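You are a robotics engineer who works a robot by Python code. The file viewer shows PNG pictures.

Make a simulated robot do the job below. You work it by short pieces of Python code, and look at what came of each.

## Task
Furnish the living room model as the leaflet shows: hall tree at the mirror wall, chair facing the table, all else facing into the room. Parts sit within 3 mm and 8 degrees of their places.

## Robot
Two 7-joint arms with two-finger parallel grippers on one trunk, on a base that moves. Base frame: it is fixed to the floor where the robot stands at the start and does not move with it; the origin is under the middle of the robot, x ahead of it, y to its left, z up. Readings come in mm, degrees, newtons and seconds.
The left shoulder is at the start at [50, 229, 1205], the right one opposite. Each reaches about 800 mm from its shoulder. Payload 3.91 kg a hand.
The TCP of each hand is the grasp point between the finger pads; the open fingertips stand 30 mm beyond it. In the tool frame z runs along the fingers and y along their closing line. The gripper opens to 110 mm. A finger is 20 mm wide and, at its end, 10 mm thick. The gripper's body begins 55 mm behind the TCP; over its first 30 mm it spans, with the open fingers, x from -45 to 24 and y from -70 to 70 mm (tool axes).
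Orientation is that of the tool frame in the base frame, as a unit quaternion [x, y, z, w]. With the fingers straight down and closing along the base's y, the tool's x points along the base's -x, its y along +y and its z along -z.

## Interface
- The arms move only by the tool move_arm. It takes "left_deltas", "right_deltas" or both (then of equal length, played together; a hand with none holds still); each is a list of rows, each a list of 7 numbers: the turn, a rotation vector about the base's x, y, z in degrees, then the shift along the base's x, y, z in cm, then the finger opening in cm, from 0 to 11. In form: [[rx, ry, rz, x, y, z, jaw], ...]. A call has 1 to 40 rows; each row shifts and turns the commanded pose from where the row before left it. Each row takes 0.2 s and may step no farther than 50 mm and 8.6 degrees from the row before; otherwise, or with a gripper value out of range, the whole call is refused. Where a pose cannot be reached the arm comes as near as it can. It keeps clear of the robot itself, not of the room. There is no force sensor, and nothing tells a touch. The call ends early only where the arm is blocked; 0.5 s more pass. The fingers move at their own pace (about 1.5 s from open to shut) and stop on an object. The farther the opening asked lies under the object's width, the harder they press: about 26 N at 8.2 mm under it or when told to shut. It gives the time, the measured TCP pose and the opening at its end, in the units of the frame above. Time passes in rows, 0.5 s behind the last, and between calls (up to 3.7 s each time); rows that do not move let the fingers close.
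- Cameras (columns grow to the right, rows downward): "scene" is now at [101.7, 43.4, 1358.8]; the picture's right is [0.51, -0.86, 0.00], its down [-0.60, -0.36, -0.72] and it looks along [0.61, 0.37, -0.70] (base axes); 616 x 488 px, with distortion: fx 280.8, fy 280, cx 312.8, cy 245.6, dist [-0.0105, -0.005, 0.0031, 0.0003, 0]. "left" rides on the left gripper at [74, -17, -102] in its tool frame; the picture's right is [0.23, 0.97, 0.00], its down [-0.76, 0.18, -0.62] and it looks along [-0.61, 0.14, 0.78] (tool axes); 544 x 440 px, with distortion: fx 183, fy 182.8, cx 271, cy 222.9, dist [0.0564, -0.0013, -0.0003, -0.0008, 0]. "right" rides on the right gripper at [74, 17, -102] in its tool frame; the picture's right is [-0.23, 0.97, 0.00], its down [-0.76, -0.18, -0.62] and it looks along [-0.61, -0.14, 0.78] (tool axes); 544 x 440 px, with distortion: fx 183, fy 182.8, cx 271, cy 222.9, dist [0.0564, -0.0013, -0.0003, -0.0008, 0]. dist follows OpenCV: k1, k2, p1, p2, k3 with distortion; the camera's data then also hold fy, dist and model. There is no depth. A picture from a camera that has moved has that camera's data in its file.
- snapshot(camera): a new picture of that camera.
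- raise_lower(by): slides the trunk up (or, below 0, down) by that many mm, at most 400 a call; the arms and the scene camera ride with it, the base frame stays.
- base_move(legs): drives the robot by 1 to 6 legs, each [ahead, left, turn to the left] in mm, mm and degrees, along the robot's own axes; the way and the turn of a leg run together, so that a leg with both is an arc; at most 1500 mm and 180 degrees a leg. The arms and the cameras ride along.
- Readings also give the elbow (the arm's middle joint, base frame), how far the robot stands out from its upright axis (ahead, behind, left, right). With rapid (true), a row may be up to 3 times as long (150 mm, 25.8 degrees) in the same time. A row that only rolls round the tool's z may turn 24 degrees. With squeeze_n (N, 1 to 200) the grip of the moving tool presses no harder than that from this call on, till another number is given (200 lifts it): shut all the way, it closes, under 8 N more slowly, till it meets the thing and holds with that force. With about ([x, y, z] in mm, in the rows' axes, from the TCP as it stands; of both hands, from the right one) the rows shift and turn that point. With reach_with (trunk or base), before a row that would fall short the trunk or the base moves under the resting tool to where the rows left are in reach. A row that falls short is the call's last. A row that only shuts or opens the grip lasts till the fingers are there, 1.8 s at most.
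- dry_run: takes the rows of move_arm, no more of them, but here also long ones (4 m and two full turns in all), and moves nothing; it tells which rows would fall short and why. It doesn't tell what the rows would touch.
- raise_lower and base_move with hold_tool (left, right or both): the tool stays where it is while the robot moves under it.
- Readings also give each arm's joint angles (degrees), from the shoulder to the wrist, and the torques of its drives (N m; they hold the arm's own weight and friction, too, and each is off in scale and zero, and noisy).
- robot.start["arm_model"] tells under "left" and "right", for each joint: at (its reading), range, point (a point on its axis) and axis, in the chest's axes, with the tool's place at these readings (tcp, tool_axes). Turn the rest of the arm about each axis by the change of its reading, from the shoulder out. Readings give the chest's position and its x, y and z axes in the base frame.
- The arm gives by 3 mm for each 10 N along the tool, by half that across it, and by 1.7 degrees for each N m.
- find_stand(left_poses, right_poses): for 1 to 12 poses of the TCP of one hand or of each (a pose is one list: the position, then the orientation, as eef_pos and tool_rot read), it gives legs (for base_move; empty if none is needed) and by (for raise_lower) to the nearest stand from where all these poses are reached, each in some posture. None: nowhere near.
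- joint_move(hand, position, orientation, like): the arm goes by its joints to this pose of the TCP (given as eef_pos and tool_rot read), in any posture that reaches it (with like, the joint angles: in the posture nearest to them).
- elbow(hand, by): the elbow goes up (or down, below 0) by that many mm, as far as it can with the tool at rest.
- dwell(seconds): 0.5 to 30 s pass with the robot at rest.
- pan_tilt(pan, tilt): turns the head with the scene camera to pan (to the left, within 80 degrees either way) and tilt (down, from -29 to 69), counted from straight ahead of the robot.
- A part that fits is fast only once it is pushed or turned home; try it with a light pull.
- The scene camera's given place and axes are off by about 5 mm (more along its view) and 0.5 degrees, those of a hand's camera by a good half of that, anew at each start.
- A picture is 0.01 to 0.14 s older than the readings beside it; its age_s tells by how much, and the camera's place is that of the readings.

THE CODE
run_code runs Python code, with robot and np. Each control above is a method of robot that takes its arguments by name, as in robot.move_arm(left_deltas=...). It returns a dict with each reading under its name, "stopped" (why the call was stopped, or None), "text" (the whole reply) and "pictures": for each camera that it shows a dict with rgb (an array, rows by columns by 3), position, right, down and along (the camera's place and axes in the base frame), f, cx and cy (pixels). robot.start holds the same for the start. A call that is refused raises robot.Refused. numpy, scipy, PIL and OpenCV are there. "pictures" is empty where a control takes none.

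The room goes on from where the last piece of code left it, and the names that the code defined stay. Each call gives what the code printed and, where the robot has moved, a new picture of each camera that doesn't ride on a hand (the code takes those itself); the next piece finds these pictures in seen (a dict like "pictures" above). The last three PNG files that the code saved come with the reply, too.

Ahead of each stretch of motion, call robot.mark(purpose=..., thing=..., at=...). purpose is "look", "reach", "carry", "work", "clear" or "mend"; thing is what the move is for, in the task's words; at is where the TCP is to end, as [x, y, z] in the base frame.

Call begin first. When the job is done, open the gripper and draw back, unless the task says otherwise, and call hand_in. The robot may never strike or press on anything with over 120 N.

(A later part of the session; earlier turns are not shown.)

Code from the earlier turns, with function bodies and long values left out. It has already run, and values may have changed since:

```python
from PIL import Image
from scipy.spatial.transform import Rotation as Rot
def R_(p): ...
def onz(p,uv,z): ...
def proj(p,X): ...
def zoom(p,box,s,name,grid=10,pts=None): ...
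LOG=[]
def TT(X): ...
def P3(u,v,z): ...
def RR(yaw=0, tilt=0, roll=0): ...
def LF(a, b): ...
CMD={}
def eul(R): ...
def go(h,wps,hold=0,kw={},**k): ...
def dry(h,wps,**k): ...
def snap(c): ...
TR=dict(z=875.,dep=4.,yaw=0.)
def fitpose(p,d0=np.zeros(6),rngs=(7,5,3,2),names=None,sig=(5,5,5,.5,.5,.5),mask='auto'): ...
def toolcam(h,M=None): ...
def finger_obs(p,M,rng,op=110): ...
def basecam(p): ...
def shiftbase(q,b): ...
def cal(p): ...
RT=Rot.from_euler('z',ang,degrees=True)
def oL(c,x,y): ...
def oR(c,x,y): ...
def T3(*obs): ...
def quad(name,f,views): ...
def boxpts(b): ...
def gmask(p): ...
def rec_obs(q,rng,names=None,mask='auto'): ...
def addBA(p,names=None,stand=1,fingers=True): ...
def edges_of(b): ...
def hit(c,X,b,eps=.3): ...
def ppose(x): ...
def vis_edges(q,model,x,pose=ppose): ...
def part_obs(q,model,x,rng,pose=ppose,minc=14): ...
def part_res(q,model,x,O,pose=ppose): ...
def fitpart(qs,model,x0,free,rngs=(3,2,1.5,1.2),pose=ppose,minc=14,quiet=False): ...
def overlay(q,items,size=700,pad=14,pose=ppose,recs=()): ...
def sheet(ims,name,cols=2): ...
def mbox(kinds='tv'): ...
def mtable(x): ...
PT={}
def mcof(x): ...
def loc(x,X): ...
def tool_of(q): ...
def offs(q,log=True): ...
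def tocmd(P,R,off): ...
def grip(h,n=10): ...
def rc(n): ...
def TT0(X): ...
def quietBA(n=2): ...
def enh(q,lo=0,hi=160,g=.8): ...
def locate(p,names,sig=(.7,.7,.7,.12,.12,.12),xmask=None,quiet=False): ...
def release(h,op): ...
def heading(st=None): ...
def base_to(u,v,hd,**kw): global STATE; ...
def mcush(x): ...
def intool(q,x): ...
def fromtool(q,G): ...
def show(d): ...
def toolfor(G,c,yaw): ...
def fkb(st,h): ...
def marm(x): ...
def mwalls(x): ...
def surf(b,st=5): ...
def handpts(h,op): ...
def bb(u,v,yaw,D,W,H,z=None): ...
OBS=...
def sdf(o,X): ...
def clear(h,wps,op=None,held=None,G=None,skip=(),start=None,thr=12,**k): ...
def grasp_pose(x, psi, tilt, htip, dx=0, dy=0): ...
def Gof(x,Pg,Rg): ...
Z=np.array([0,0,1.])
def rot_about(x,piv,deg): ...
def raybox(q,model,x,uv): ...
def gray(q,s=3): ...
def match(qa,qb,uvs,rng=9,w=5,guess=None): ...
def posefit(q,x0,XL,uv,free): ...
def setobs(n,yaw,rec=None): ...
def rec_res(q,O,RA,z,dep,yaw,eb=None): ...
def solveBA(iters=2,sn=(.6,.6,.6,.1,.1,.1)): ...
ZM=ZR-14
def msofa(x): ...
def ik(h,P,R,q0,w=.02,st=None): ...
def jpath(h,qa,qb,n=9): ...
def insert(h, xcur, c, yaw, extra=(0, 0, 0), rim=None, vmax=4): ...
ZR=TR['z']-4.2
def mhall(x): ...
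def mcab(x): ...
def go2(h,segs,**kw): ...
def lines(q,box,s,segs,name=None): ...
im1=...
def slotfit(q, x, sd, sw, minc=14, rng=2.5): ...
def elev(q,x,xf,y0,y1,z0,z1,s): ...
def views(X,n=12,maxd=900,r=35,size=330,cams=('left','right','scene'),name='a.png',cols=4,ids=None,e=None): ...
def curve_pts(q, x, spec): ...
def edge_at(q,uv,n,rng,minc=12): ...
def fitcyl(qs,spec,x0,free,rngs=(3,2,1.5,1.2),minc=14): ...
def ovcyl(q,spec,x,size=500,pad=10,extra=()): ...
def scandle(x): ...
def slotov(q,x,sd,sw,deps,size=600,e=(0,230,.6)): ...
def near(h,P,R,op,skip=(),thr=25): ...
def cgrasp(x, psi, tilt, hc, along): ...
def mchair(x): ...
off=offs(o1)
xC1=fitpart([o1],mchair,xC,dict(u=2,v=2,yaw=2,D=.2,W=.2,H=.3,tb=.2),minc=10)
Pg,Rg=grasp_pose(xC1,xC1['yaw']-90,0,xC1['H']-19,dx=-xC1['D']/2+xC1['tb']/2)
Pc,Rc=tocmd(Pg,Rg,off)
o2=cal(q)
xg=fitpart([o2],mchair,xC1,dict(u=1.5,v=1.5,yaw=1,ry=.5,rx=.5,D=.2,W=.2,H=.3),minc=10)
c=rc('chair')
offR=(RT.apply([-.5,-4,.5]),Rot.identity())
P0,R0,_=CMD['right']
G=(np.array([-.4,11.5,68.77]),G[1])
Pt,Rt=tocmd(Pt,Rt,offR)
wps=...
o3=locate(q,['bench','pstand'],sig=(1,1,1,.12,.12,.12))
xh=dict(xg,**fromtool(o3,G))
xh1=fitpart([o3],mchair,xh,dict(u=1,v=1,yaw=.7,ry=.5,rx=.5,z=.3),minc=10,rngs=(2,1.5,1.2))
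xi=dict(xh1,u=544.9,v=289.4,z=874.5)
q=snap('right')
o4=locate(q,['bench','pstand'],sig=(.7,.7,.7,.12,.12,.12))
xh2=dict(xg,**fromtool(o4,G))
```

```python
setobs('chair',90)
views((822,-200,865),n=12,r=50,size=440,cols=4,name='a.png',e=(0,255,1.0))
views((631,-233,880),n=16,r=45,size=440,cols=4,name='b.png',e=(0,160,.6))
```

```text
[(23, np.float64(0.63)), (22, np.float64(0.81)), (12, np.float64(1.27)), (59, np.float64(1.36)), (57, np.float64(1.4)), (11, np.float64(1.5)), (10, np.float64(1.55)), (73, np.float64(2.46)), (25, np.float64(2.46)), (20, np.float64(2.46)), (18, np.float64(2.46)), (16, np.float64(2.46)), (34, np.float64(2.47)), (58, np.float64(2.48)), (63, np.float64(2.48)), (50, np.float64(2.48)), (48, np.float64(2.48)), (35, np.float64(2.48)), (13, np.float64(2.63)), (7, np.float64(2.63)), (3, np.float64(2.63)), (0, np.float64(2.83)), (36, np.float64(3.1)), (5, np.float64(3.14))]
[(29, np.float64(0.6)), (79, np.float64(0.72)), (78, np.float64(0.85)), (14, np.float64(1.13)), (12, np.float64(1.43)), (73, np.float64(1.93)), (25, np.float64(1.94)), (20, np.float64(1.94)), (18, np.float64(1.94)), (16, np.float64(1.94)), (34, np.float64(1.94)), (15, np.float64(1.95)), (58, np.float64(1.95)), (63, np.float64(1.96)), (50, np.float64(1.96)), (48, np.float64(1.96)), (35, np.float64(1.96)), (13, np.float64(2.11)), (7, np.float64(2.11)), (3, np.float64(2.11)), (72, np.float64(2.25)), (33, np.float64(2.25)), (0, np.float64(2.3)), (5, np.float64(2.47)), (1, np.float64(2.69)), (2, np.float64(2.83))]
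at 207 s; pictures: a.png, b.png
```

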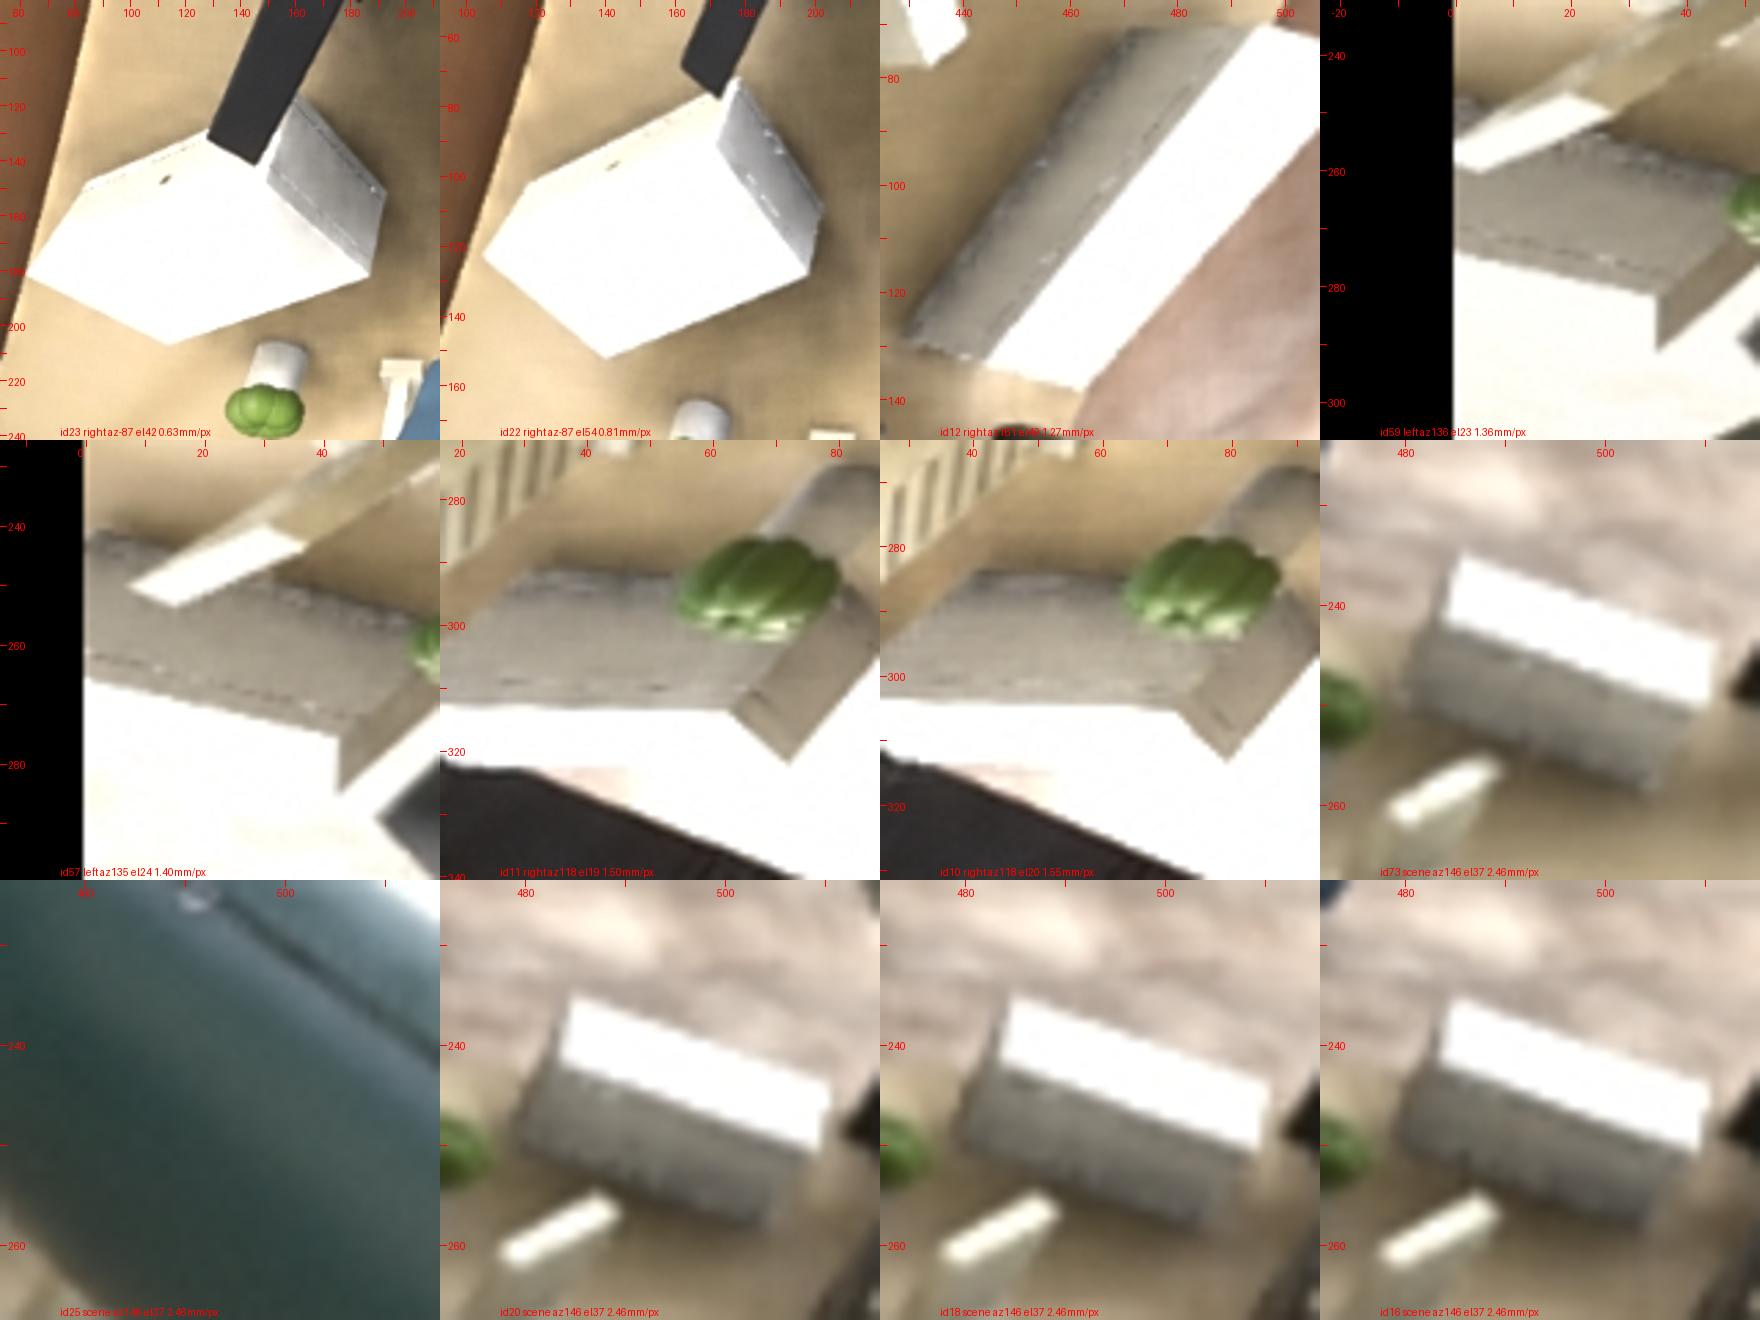

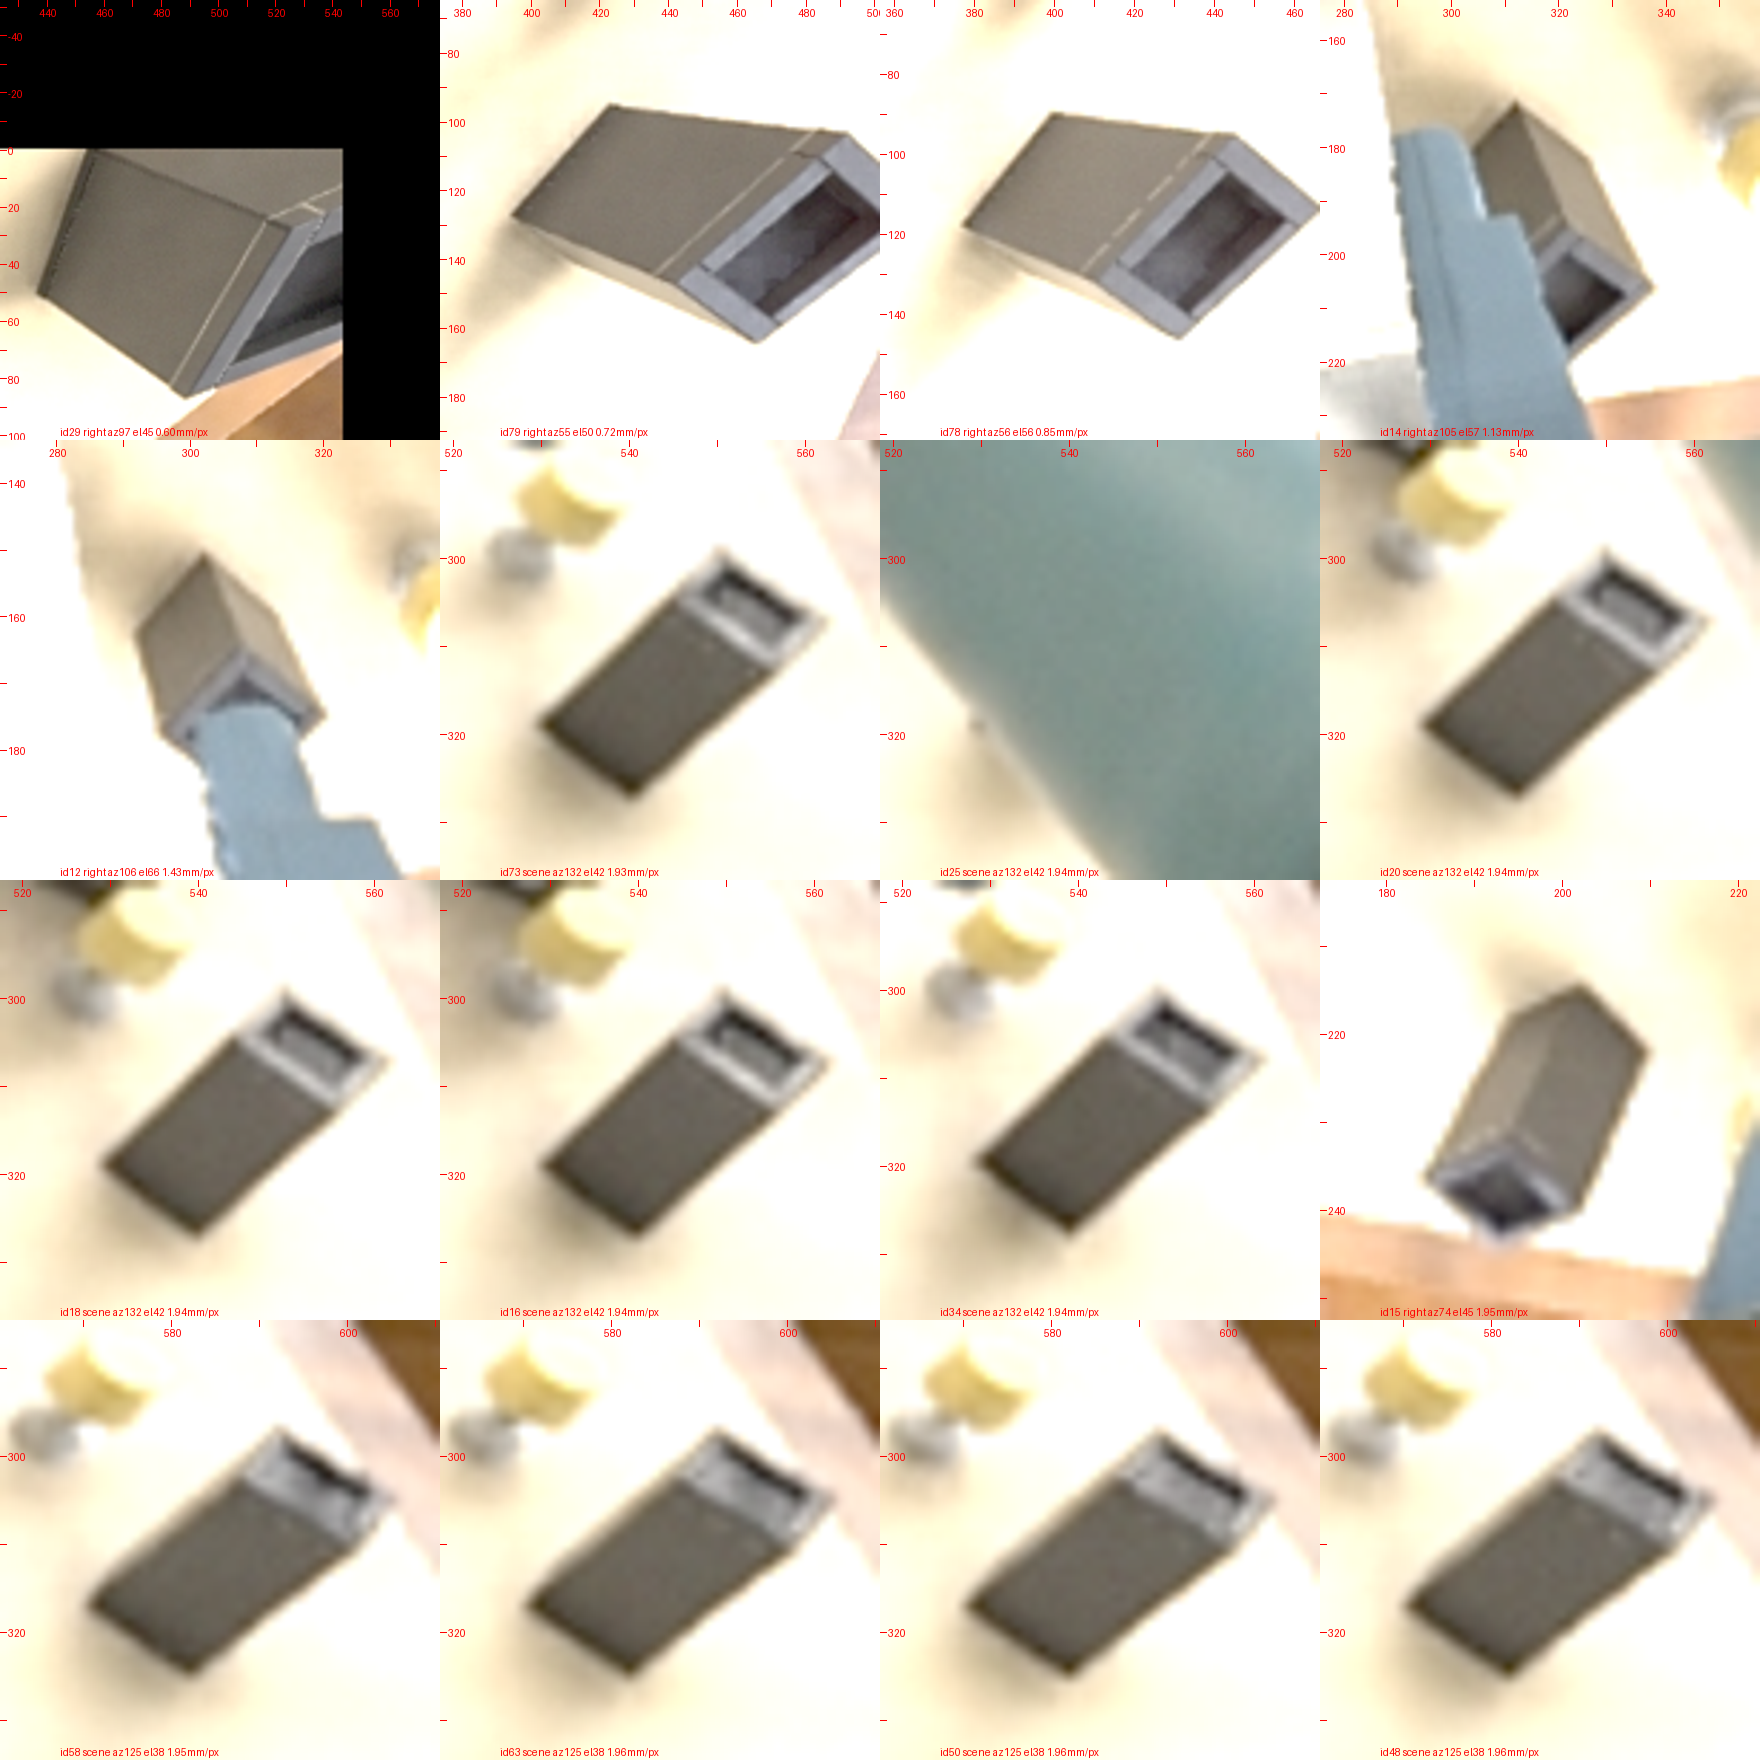

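```python
views((750,-145,872),n=12,r=42,size=440,cols=4,name='a.png',e=(0,255,1.0))
views((830,-274,872),n=8,r=50,size=440,cols=4,name='b.png',e=(0,200,.6))
L=[]
for p in LOG:
    try: q=cal(p)
    except: continue
    X=LF(.83,.85);d=X-q['position'];zc=d@R_(q)[2]
    if zc<20: continue
    uv=proj(q,X)[0];h,w=p['rgb'].shape[:2]
    if 0<uv[0]<w and 0<uv[1]<h and np.linalg.norm(d)/zc<2.3 and (p['cam']=='scene' or gmask(q)[int(uv[1]),int(uv[0])]==0): L.append((round(float(zc/q['f']),2),p['id']))
print(sorted(L))
```

```text
[(14, np.float64(0.79)), (12, np.float64(1.1)), (59, np.float64(1.14)), (57, np.float64(1.18)), (11, np.float64(1.18)), (22, np.float64(1.21)), (10, np.float64(1.23)), (15, np.float64(1.8)), (33, np.float64(2.24)), (72, np.float64(2.24)), (73, np.float64(2.28)), (25, np.float64(2.29)), (20, np.float64(2.29)), (18, np.float64(2.29)), (16, np.float64(2.29)), (34, np.float64(2.29)), (58, np.float64(2.3)), (63, np.float64(2.3)), (50, np.float64(2.3)), (48, np.float64(2.3)), (35, np.float64(2.3)), (13, np.float64(2.43)), (7, np.float64(2.43)), (3, np.float64(2.43)), (0, np.float64(2.67)), (36, np.float64(2.79)), (5, np.float64(2.82))]
[(23, np.float64(0.36)), (14, np.float64(1.17)), (12, np.float64(1.49)), (10, np.float64(1.6)), (73, np.float64(2.43)), (25, np.float64(2.43)), (20, np.float64(2.43)), (18, np.float64(2.43)), (16, np.float64(2.43)), (34, np.float64(2.44)), (58, np.float64(2.46)), (63, np.float64(2.46)), (50, np.float64(2.46)), (48, np.float64(2.46)), (35, np.float64(2.46)), (13, np.float64(2.63)), (7, np.float64(2.63)), (3, np.float64(2.63)), (0, np.float64(2.78)), (36, np.float64(3.14)), (5, np.float64(3.2))]
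[(1.42, 6), (2.44, 16), (2.44, 18), (2.44, 20), (2.44, 25), (2.44, 35), (2.44, 48), (2.44, 50), (2.44, 58), (2.44, 63), (2.44, 73), (2.45, 34), (2.52, 3), (2.52, 7), (2.52, 13), (2.87, 0)]
at 207 s; pictures: a.png, b.png
```

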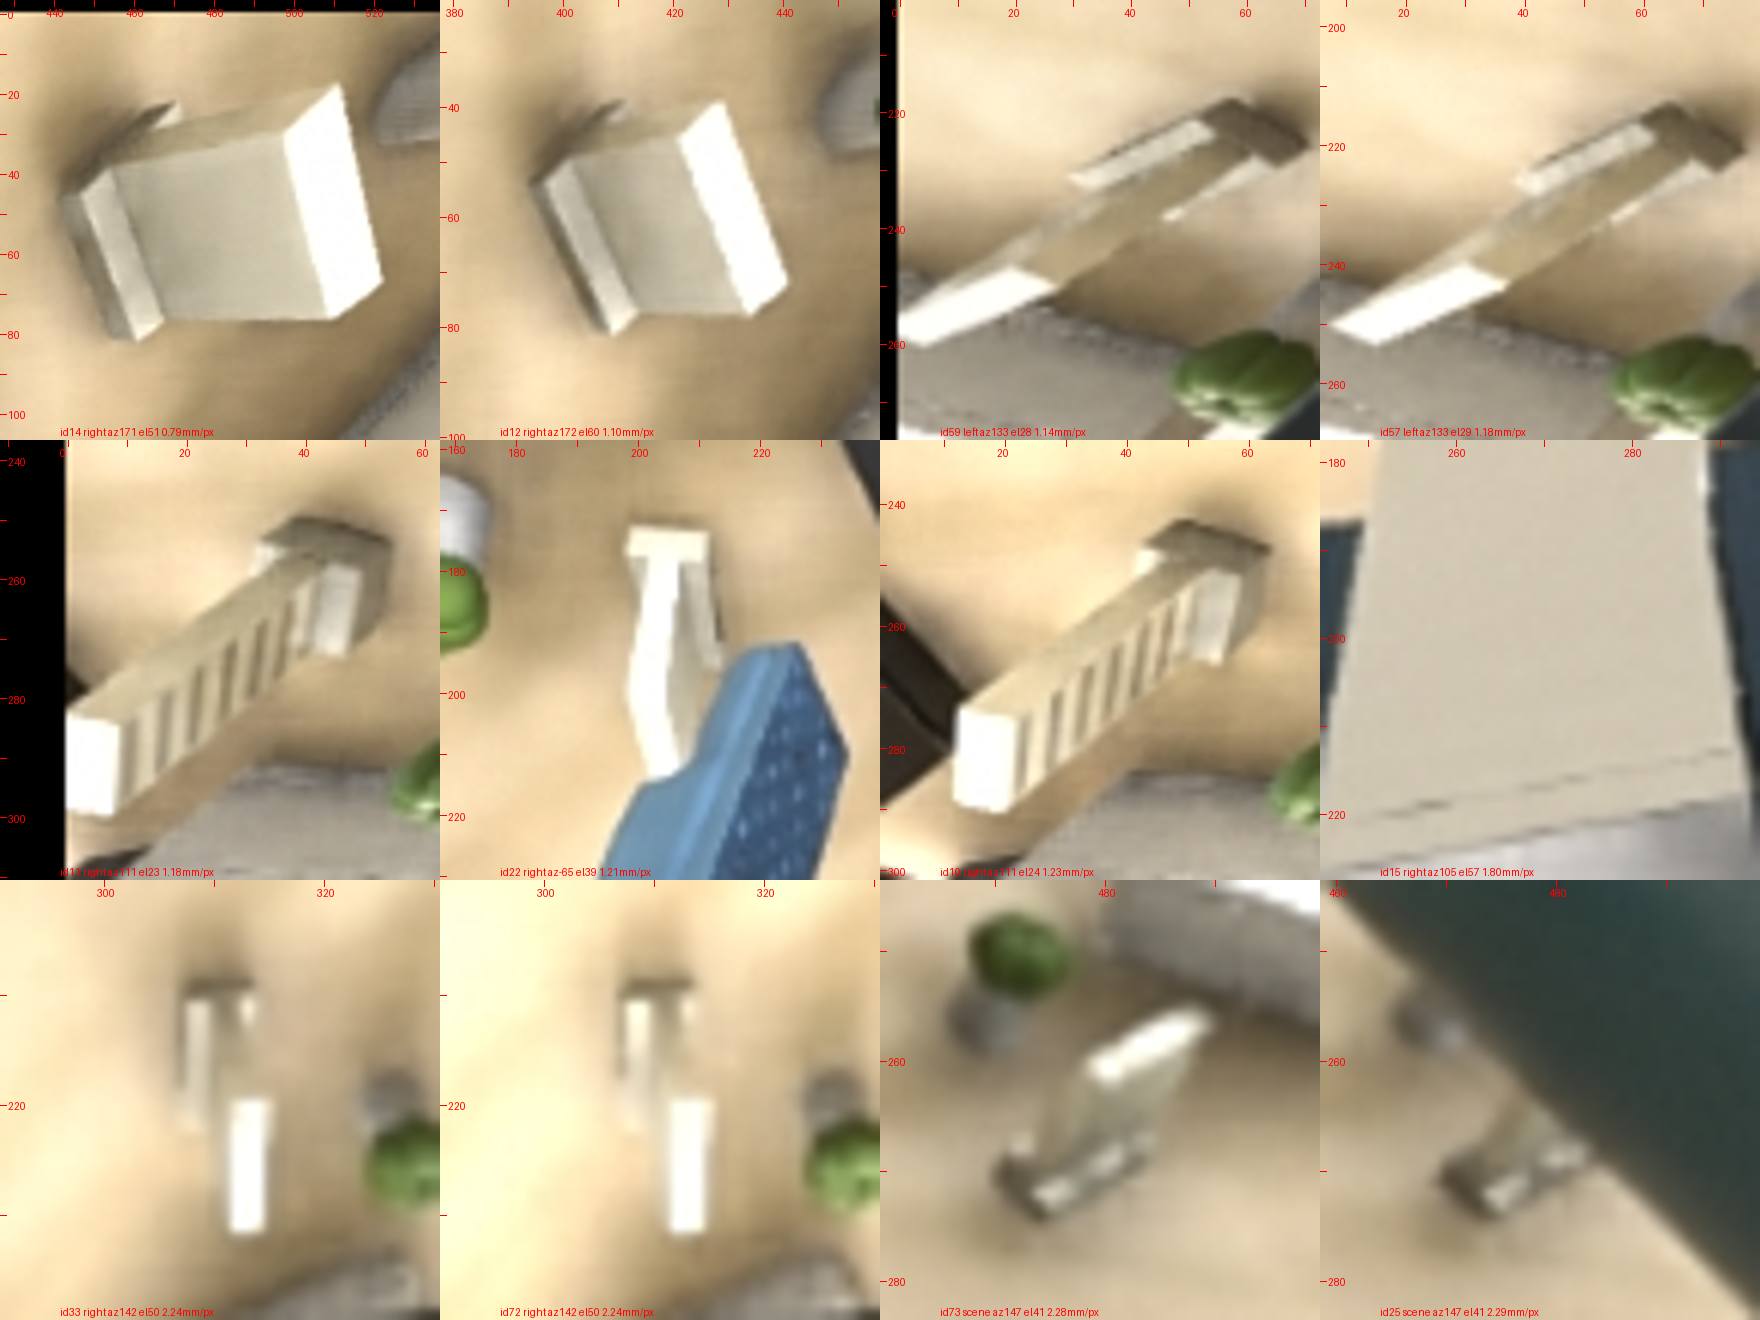

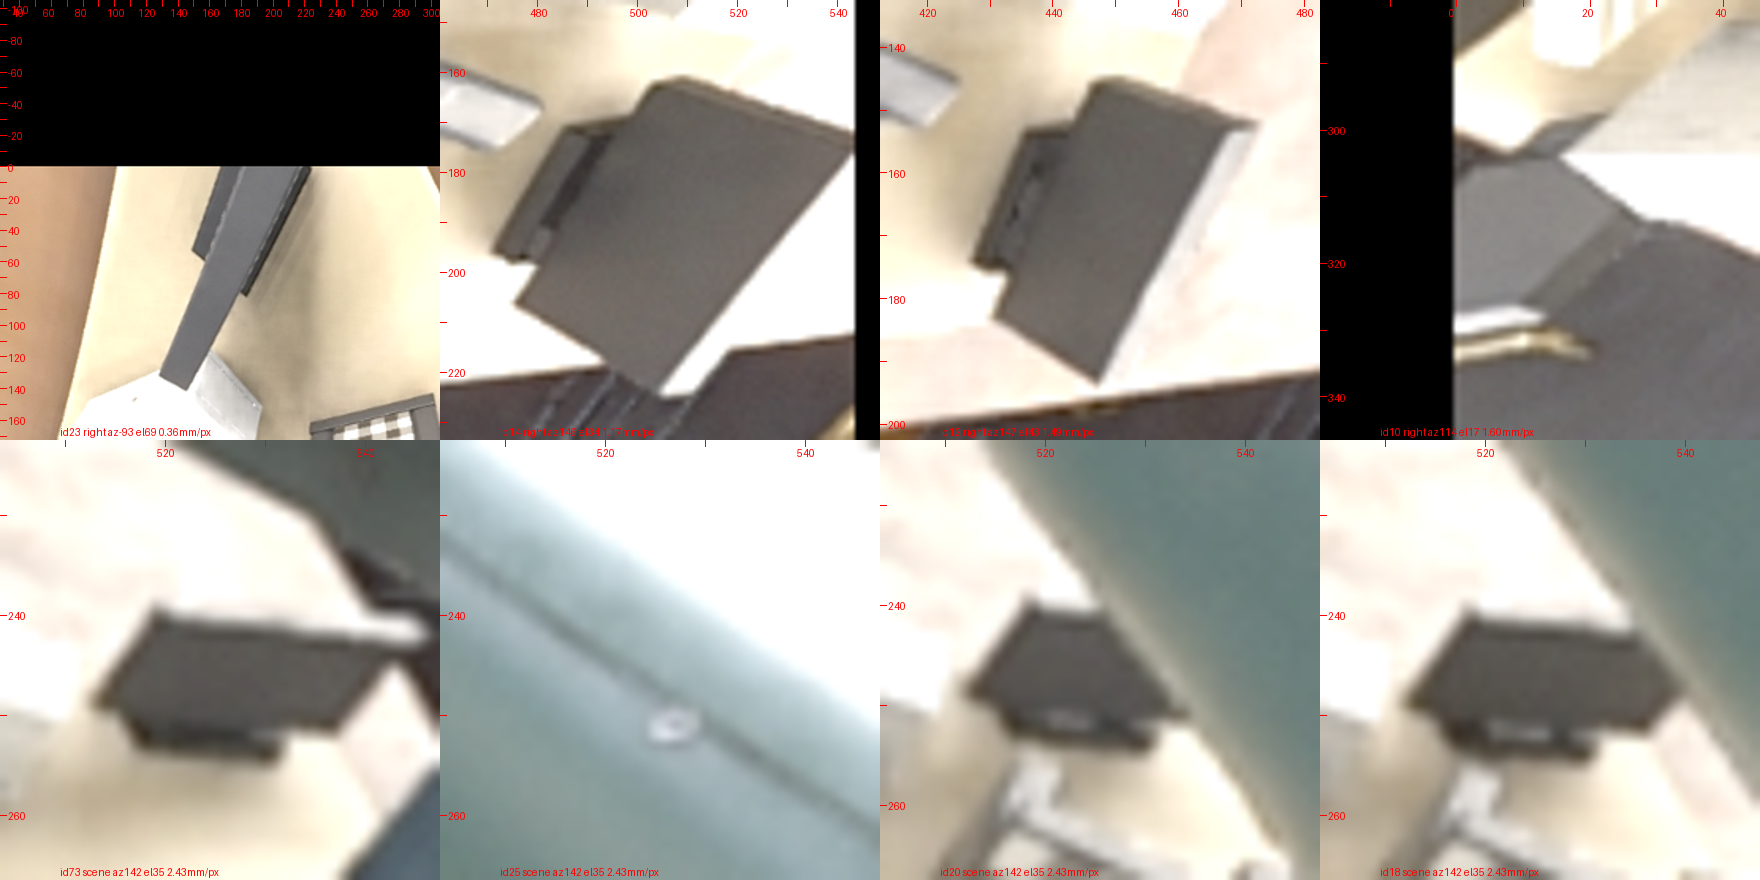

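```python
qs=[cal(LOG[i]) for i in(23,22,12,14,59,57)]
x0=dict(u=822,v=-200,z=ZM,yaw=-31,D=25.5,W=57,H=29)
xB=fitpart(qs[:3],mbox('tvb'),x0,dict(u=4,v=4,yaw=4,D=1,W=1,H=2),rngs=(6,4,3,2,1.5))
ims=[overlay(q,[(mbox('tvb'),xB)],size=440) for q in qs[:4]]
qp=[cal(LOG[i]) for i in(79,78,29,15)]
xP=fitpart(qp,mbox('tvb'),dict(u=631,v=-233,z=ZM,yaw=-135,D=23,W=23,H=62),dict(u=4,v=4,yaw=4,D=1,W=1,H=2),rngs=(6,4,3,2,1.5))
ims+=[overlay(q,[(mbox('tvb'),xP)],size=440) for q in qp]
sheet(ims,'a.png',4)
```

```text
{'u': (820.9, 0.1), 'v': (-199.0, 0.1), 'yaw': (-23.1, 0.2), 'D': (26.3, 0.1), 'W': (57.7, 0.2), 'H': (29.5, 0.1)} [(133, 0.21), (127, 0.27), (88, 0.5)]
{'u': (630.2, 0.0), 'v': (-235.6, 0.1), 'yaw': (-137.3, 0.3), 'D': (23.7, 0.1), 'W': (23.2, 0.1), 'H': (55.3, 0.1)} [(99, 0.21), (125, 0.18), (69, 0.07), (49, 0.39)]
at 207 s; pictures: a.png
```

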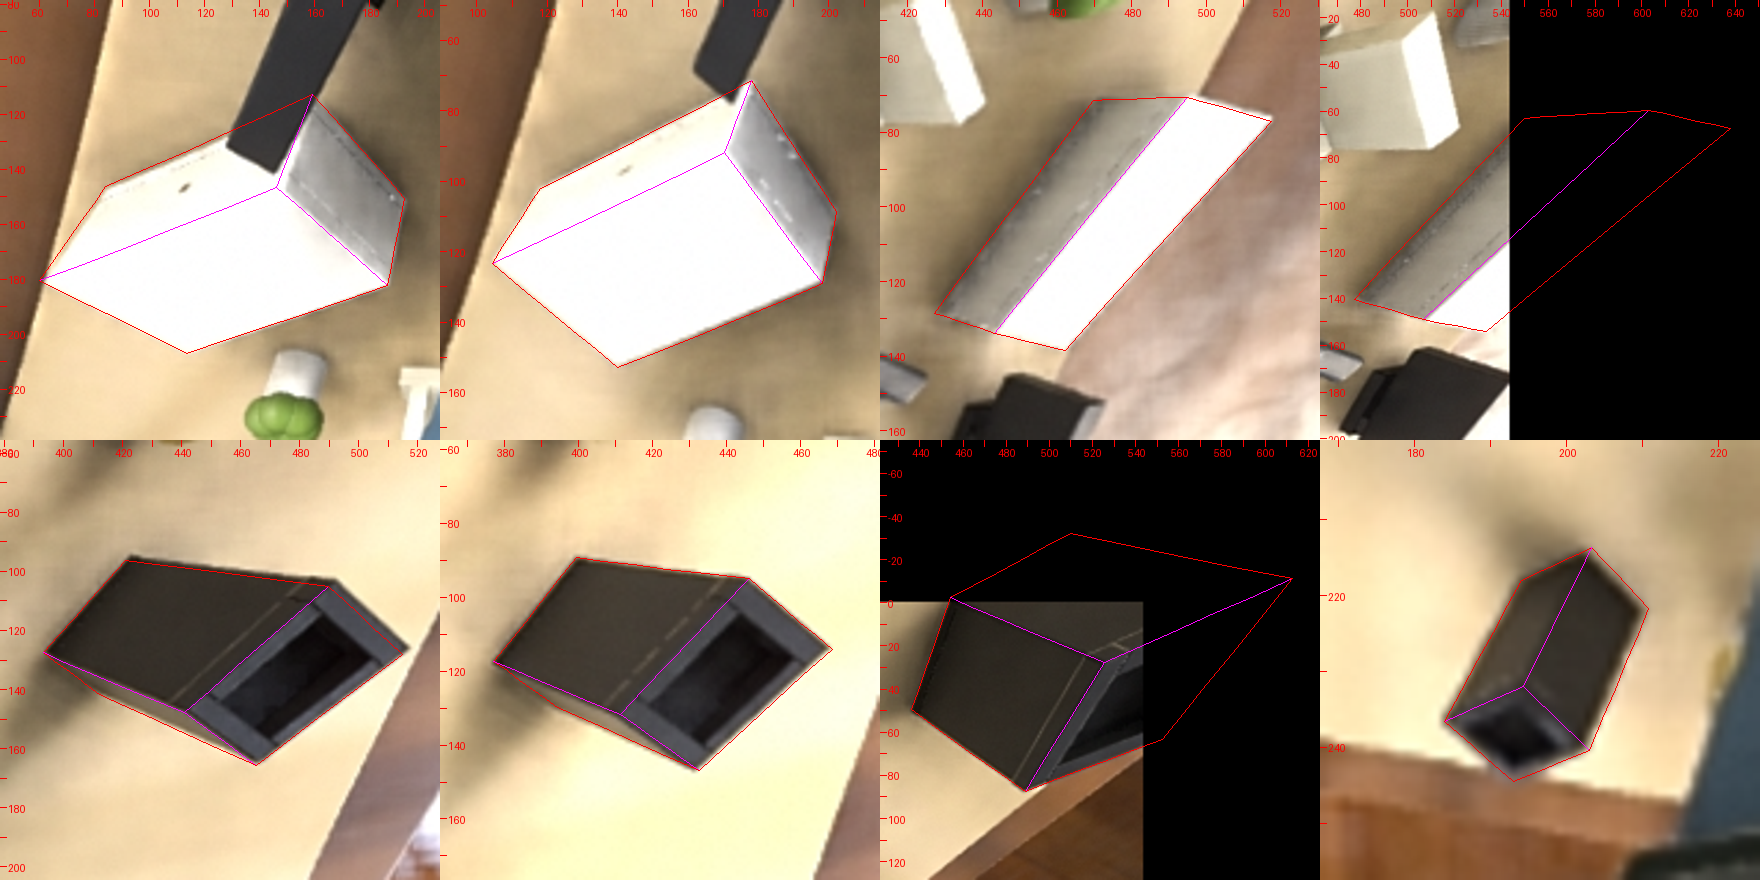

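```python
PT['bench']=xB;PT['pstand']=xP
for n in('bench','pstand'): OBS[n].update({k:PT[n][k] for k in 'u v yaw D W H'.split()})
def mpanel(x): return [((-x['D2']/2,x['D2']/2,-x['W2']/2,x['W2']/2,0,x['t2']),'tbv'),((-x['D']/2,x['D']/2,-x['W']/2,x['W']/2,x['z0'],x['H']),'tvb' if x['z0']>x['t2']+1 else 'tv')]
Q={i:cal(LOG[i]) for i in(23,22,14,12,59,57,11,10,72,78,79,15)}
print('TV top corners');T3((Q[23],(128,132)),(Q[12],(472,153)));T3((Q[23],(146,141)),(Q[12],(467,153)));print(TT(onz(Q[12],[(447,193),(452,193)],892)))
print('sign');T3((Q[14],(511,18)),(Q[11],(9,284)));T3((Q[14],(497,29)),(Q[11],(0,282)));T3((Q[14],(522,67)),(Q[11],(8,300)))
xV=dict(u=830,v=-274,z=ZM,yaw=0,D=4.5,W=56,H=42,z0=9,D2=14,W2=34,t2=4)
xS=dict(u=750,v=-145,z=ZM,yaw=35,D=5,W=34,H=41,z0=4,D2=14,W2=34,t2=4)
sheet([overlay(enh(Q[i],0,220,.7),[(mpanel,xV)],size=440) for i in(23,22,14,12)]+[overlay(Q[i],[(mpanel,xS)],size=440) for i in(14,12,59,11)],'a.png',4)
views((680,-231,868),n=6,r=30,size=300,cols=6,name='b.png');im1=Image.open('b.png').copy()
views((790,-135,868),n=6,r=30,size=300,cols=6,name='b.png');im2=Image.open('b.png').copy();sheet([im1,im2],'b.png',1)
```

```text
TV top corners
   [ 829.  -245.4  893. ] 0.1
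   [ 823.7 -244.8  892.2] 1.1
Traceback (most recent call last):
  File "code137", line 6, in <module>
    print('TV top corners');T3((Q[23],(128,132)),(Q[12],(472,153)));T3((Q[23],(146,141)),(Q[12],(467,153)));print(TT(onz(Q[12],[(447,193),(452,193)],892)))
                                                                                                                  ~~^^^^^^^^^^^^^^^^^^^^^^^^^^^^^^^^^^^^^^
  File "code12", line 2, in TT
    def TT(X): X=np.array(X);return np.r_[B2T(X[0],X[1]),X[2]].round(1)
                                                         ~^^^
IndexError: index 2 is out of bounds for axis 0 with size 2
at 207 s; pictures: none, as the robot has not moved
```

```python
print([TT(X) for X in onz(Q[12],[(447,193),(452,193)],892.5)])
print('sign');T3((Q[14],(511,18)),(Q[11],(9,284)));T3((Q[14],(497,29)),(Q[11],(0,282)));T3((Q[14],(522,67)),(Q[11],(8,300)))
xV=dict(u=827,v=-273,z=ZM,yaw=0,D=5,W=56,H=42.5,z0=9,D2=14,W2=34,t2=4)
xS=dict(u=750,v=-145,z=ZM,yaw=35,D=5,W=34,H=41,z0=4,D2=14,W2=34,t2=4)
sheet([overlay(enh(Q[i],0,220,.7),[(mpanel,xV)],size=440) for i in(23,22,14,12)]+[overlay(Q[i],[(mpanel,xS)],size=440) for i in(14,12,59,11)],'a.png',4)
views((680,-231,868),n=6,r=30,size=300,cols=6,name='b.png');im1=Image.open('b.png').copy()
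views((790,-135,868),n=6,r=30,size=300,cols=6,name='b.png');im2=Image.open('b.png').copy();sheet([im1,im2],'b.png',1)
```

```text
[array([ 825.2, -301.1,  892.5]), array([ 831.8, -302.4,  892.5])]
sign
   [ 741.6 -129.8  891.3] 0.5
   [ 736.7 -132.8  891.4] 0.2
   [ 762.2 -156.2  891.9] 0.9
[(79, np.float64(0.62)), (78, np.float64(0.74)), (23, np.float64(1.04)), (14, np.float64(1.14)), (22, np.float64(1.21)), (12, np.float64(1.44)), (73, np.float64(2.08)), (25, np.float64(2.09)), (20, np.float64(2.09)), (18, np.float64(2.09)), (16, np.float64(2.09)), (34, np.float64(2.1)), (58, np.float64(2.11)), (63, np.float64(2.11)), (50, np.float64(2.11)), (48, np.float64(2.11)), (35, np.float64(2.11)), (13, np.float64(2.27)), (7, np.float64(2.27)), (3, np.float64(2.27)), (72, np.float64(2.38)), (33, np.float64(2.38)), (0, np.float64(2.45)), (5, np.float64(2.68)), (2, np.float64(3.03))]
[(23, np.float64(0.93)), (12, np.float64(1.06)), (22, np.float64(1.11)), (59, np.float64(1.29)), (11, np.float64(1.33)), (57, np.float64(1.34)), (10, np.float64(1.37)), (33, np.float64(2.3)), (72, np.float64(2.3)), (73, np.float64(2.4)), (25, np.float64(2.4)), (20, np.float64(2.4)), (18, np.float64(2.4)), (16, np.float64(2.4)), (34, np.float64(2.41)), (58, np.float64(2.41)), (63, np.float64(2.41)), (50, np.float64(2.41)), (48, np.float64(2.41)), (35, np.float64(2.41)), (13, np.float64(2.54)), (7, np.float64(2.54)), (3, np.float64(2.54)), (0, np.float64(2.79)), (36, np.float64(2.93)), (5, np.float64(2.97))]
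at 207 s; pictures: a.png, b.png
```

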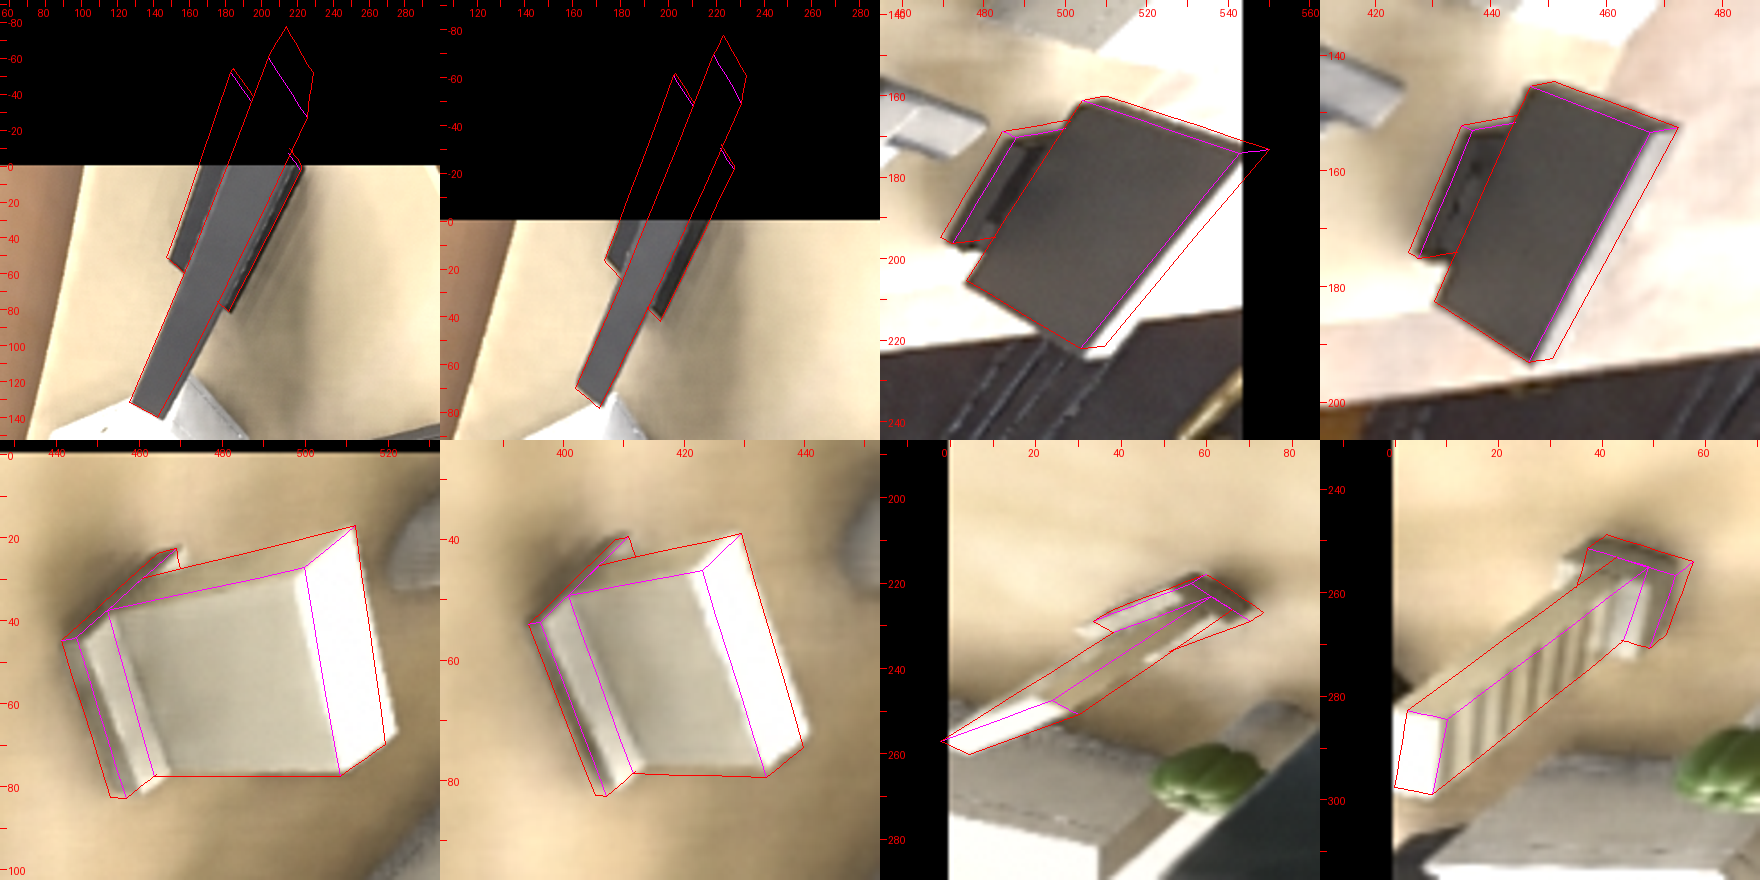

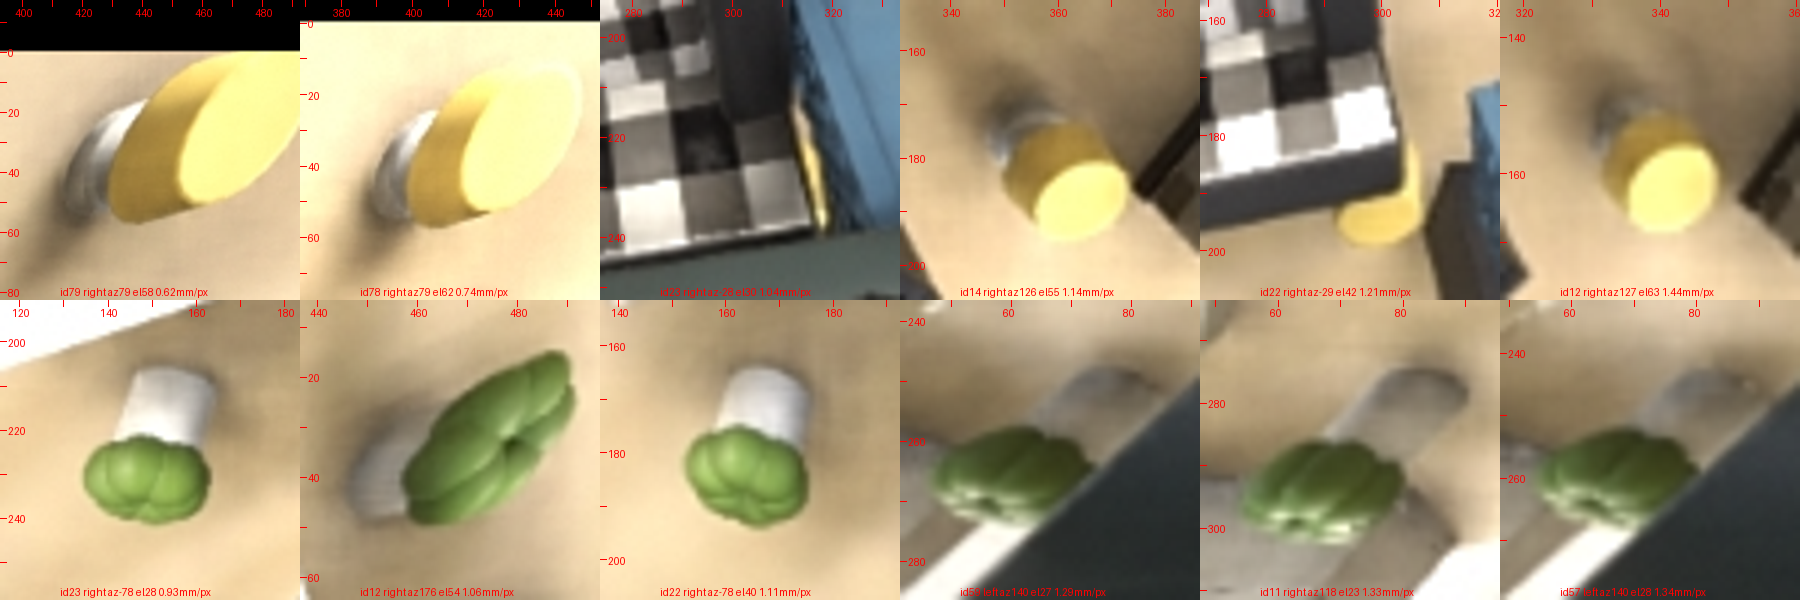

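```python
xV=fitpart([Q[i] for i in(23,22,14,12)],mpanel,dict(xV,u=826.5,v=-273.5),dict(u=2,v=2,yaw=2,D=1,W=1,H=1,z0=1,D2=1,W2=1,t2=1),minc=8)
xS=fitpart([Q[i] for i in(14,12,59,57,11,10)],mpanel,dict(xS,yaw=37,D=6,t2=6,z0=6,W=33,W2=33,v=-144.5),dict(u=2,v=2,yaw=2,D=1,W=1,H=1,D2=1,W2=1,t2=1),minc=8);xS['z0']=xS['t2']
PT['tv']=xV;PT['sign']=xS
OBS['tv'].update(u=xV['u'],v=xV['v'],yaw=xV['yaw'],D=14,W=xV['W'],H=xV['H']);OBS['sign'].update(u=xS['u'],v=xS['v'],yaw=xS['yaw'],D=14,W=xS['W'],H=xS['H'])
sheet([overlay(enh(Q[i],0,220,.7),[(mpanel,xV)],size=440) for i in(23,12)]+[overlay(Q[i],[(mpanel,xS)],size=440) for i in(14,11)]+[overlay(enh(Q[i],0,140,.6),[(mbox(),xP)],size=440) for i in(22,23)],'a.png',3)
Pg,Rg=grasp_pose(xB,xB['yaw']-180,0,8.5);Ph=Pg+36*Z;print(TT(Pg),eul(Rg),near('right',Pg,Rg,74,thr=35))
c=rc('bench');xp=dict(xB,u=c[0],v=c[1],z=ZR,yaw=0);Pp,Rp=grasp_pose(xp,-180,0,8.5)
print(near('right',Pp,Rp,70,thr=45))
P0,R0,_=CMD['right'];offR=(RT.apply([-.3,-3.9,.3]),Rot.identity());Phc=tocmd(Ph,Rg,offR)[0]
wps=[(P0+46*Z,R0,18),(P3(600,170,1005),RR(-50),50),(P3(700,0,1005),RR(-120),76),(Phc+40*Z+RT.apply([-10,14,0]),RR(-192),76),(Phc,Rg,76)]
clear('right',wps,start=[P0,R0,18],thr=30,rad=20,v0=.3)
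r=dry('right',wps+[(Pg,Rg,20),(Pg+80*Z,Rg,20),(P3(600,100,1000),RR(-185),20),(Pp+40*Z,Rp,20),(Pp,Rp,20)],rad=20)
```

```text
{'u': (826.5, 0.0), 'v': (-273.8, 0.1), 'yaw': (0.3, 0.1), 'D': (6.0, 0.1), 'W': (56.6, 0.2), 'H': (43.2, 0.2), 'z0': (9.2, 0.2), 'D2': (14.0, 0.1), 'W2': (33.8, 0.5), 't2': (6.3, 0.5)} [(103, 0.11), (53, 1.01), (90, 0.14), (83, 0.65)]
{'u': (749.0, 0.1), 'v': (-144.6, 0.1), 'yaw': (37.7, 0.2), 'D': (5.5, 0.1), 'W': (33.7, 0.2), 'H': (42.2, 0.1), 'D2': (13.1, 0.2), 'W2': (33.6, 0.4), 't2': (5.6, 0.6)} [(117, 0.12), (70, 0.33), (92, 0.67), (95, 0.4), (64, 0.25), (78, 0.32)]
[ 820.9 -199.   888.7] [156.9  -0.    0. ] {('finger', 'mat'): 8.5, ('finger', 'plant'): 27.2, ('finger', 'bench'): 8.1, ('finger', 'tv'): 6.0}
{('finger', 'mat'): 22.5, ('finger', 'floor'): 4.3, ('finger', 'chair'): 10.3, ('body', 'chair'): 35.9}
29 rows; near: {('finger', 'table'): (23.4, 1), ('finger', 'chair'): (-13.1, 1), ('finger', 'tv'): (8.4, 29), ('finger', 'bench'): (16.0, 29), ('finger', 'plant'): (28.3, 29)}
17 every row is in reach
at 207 s; pictures: scene, a.png
```

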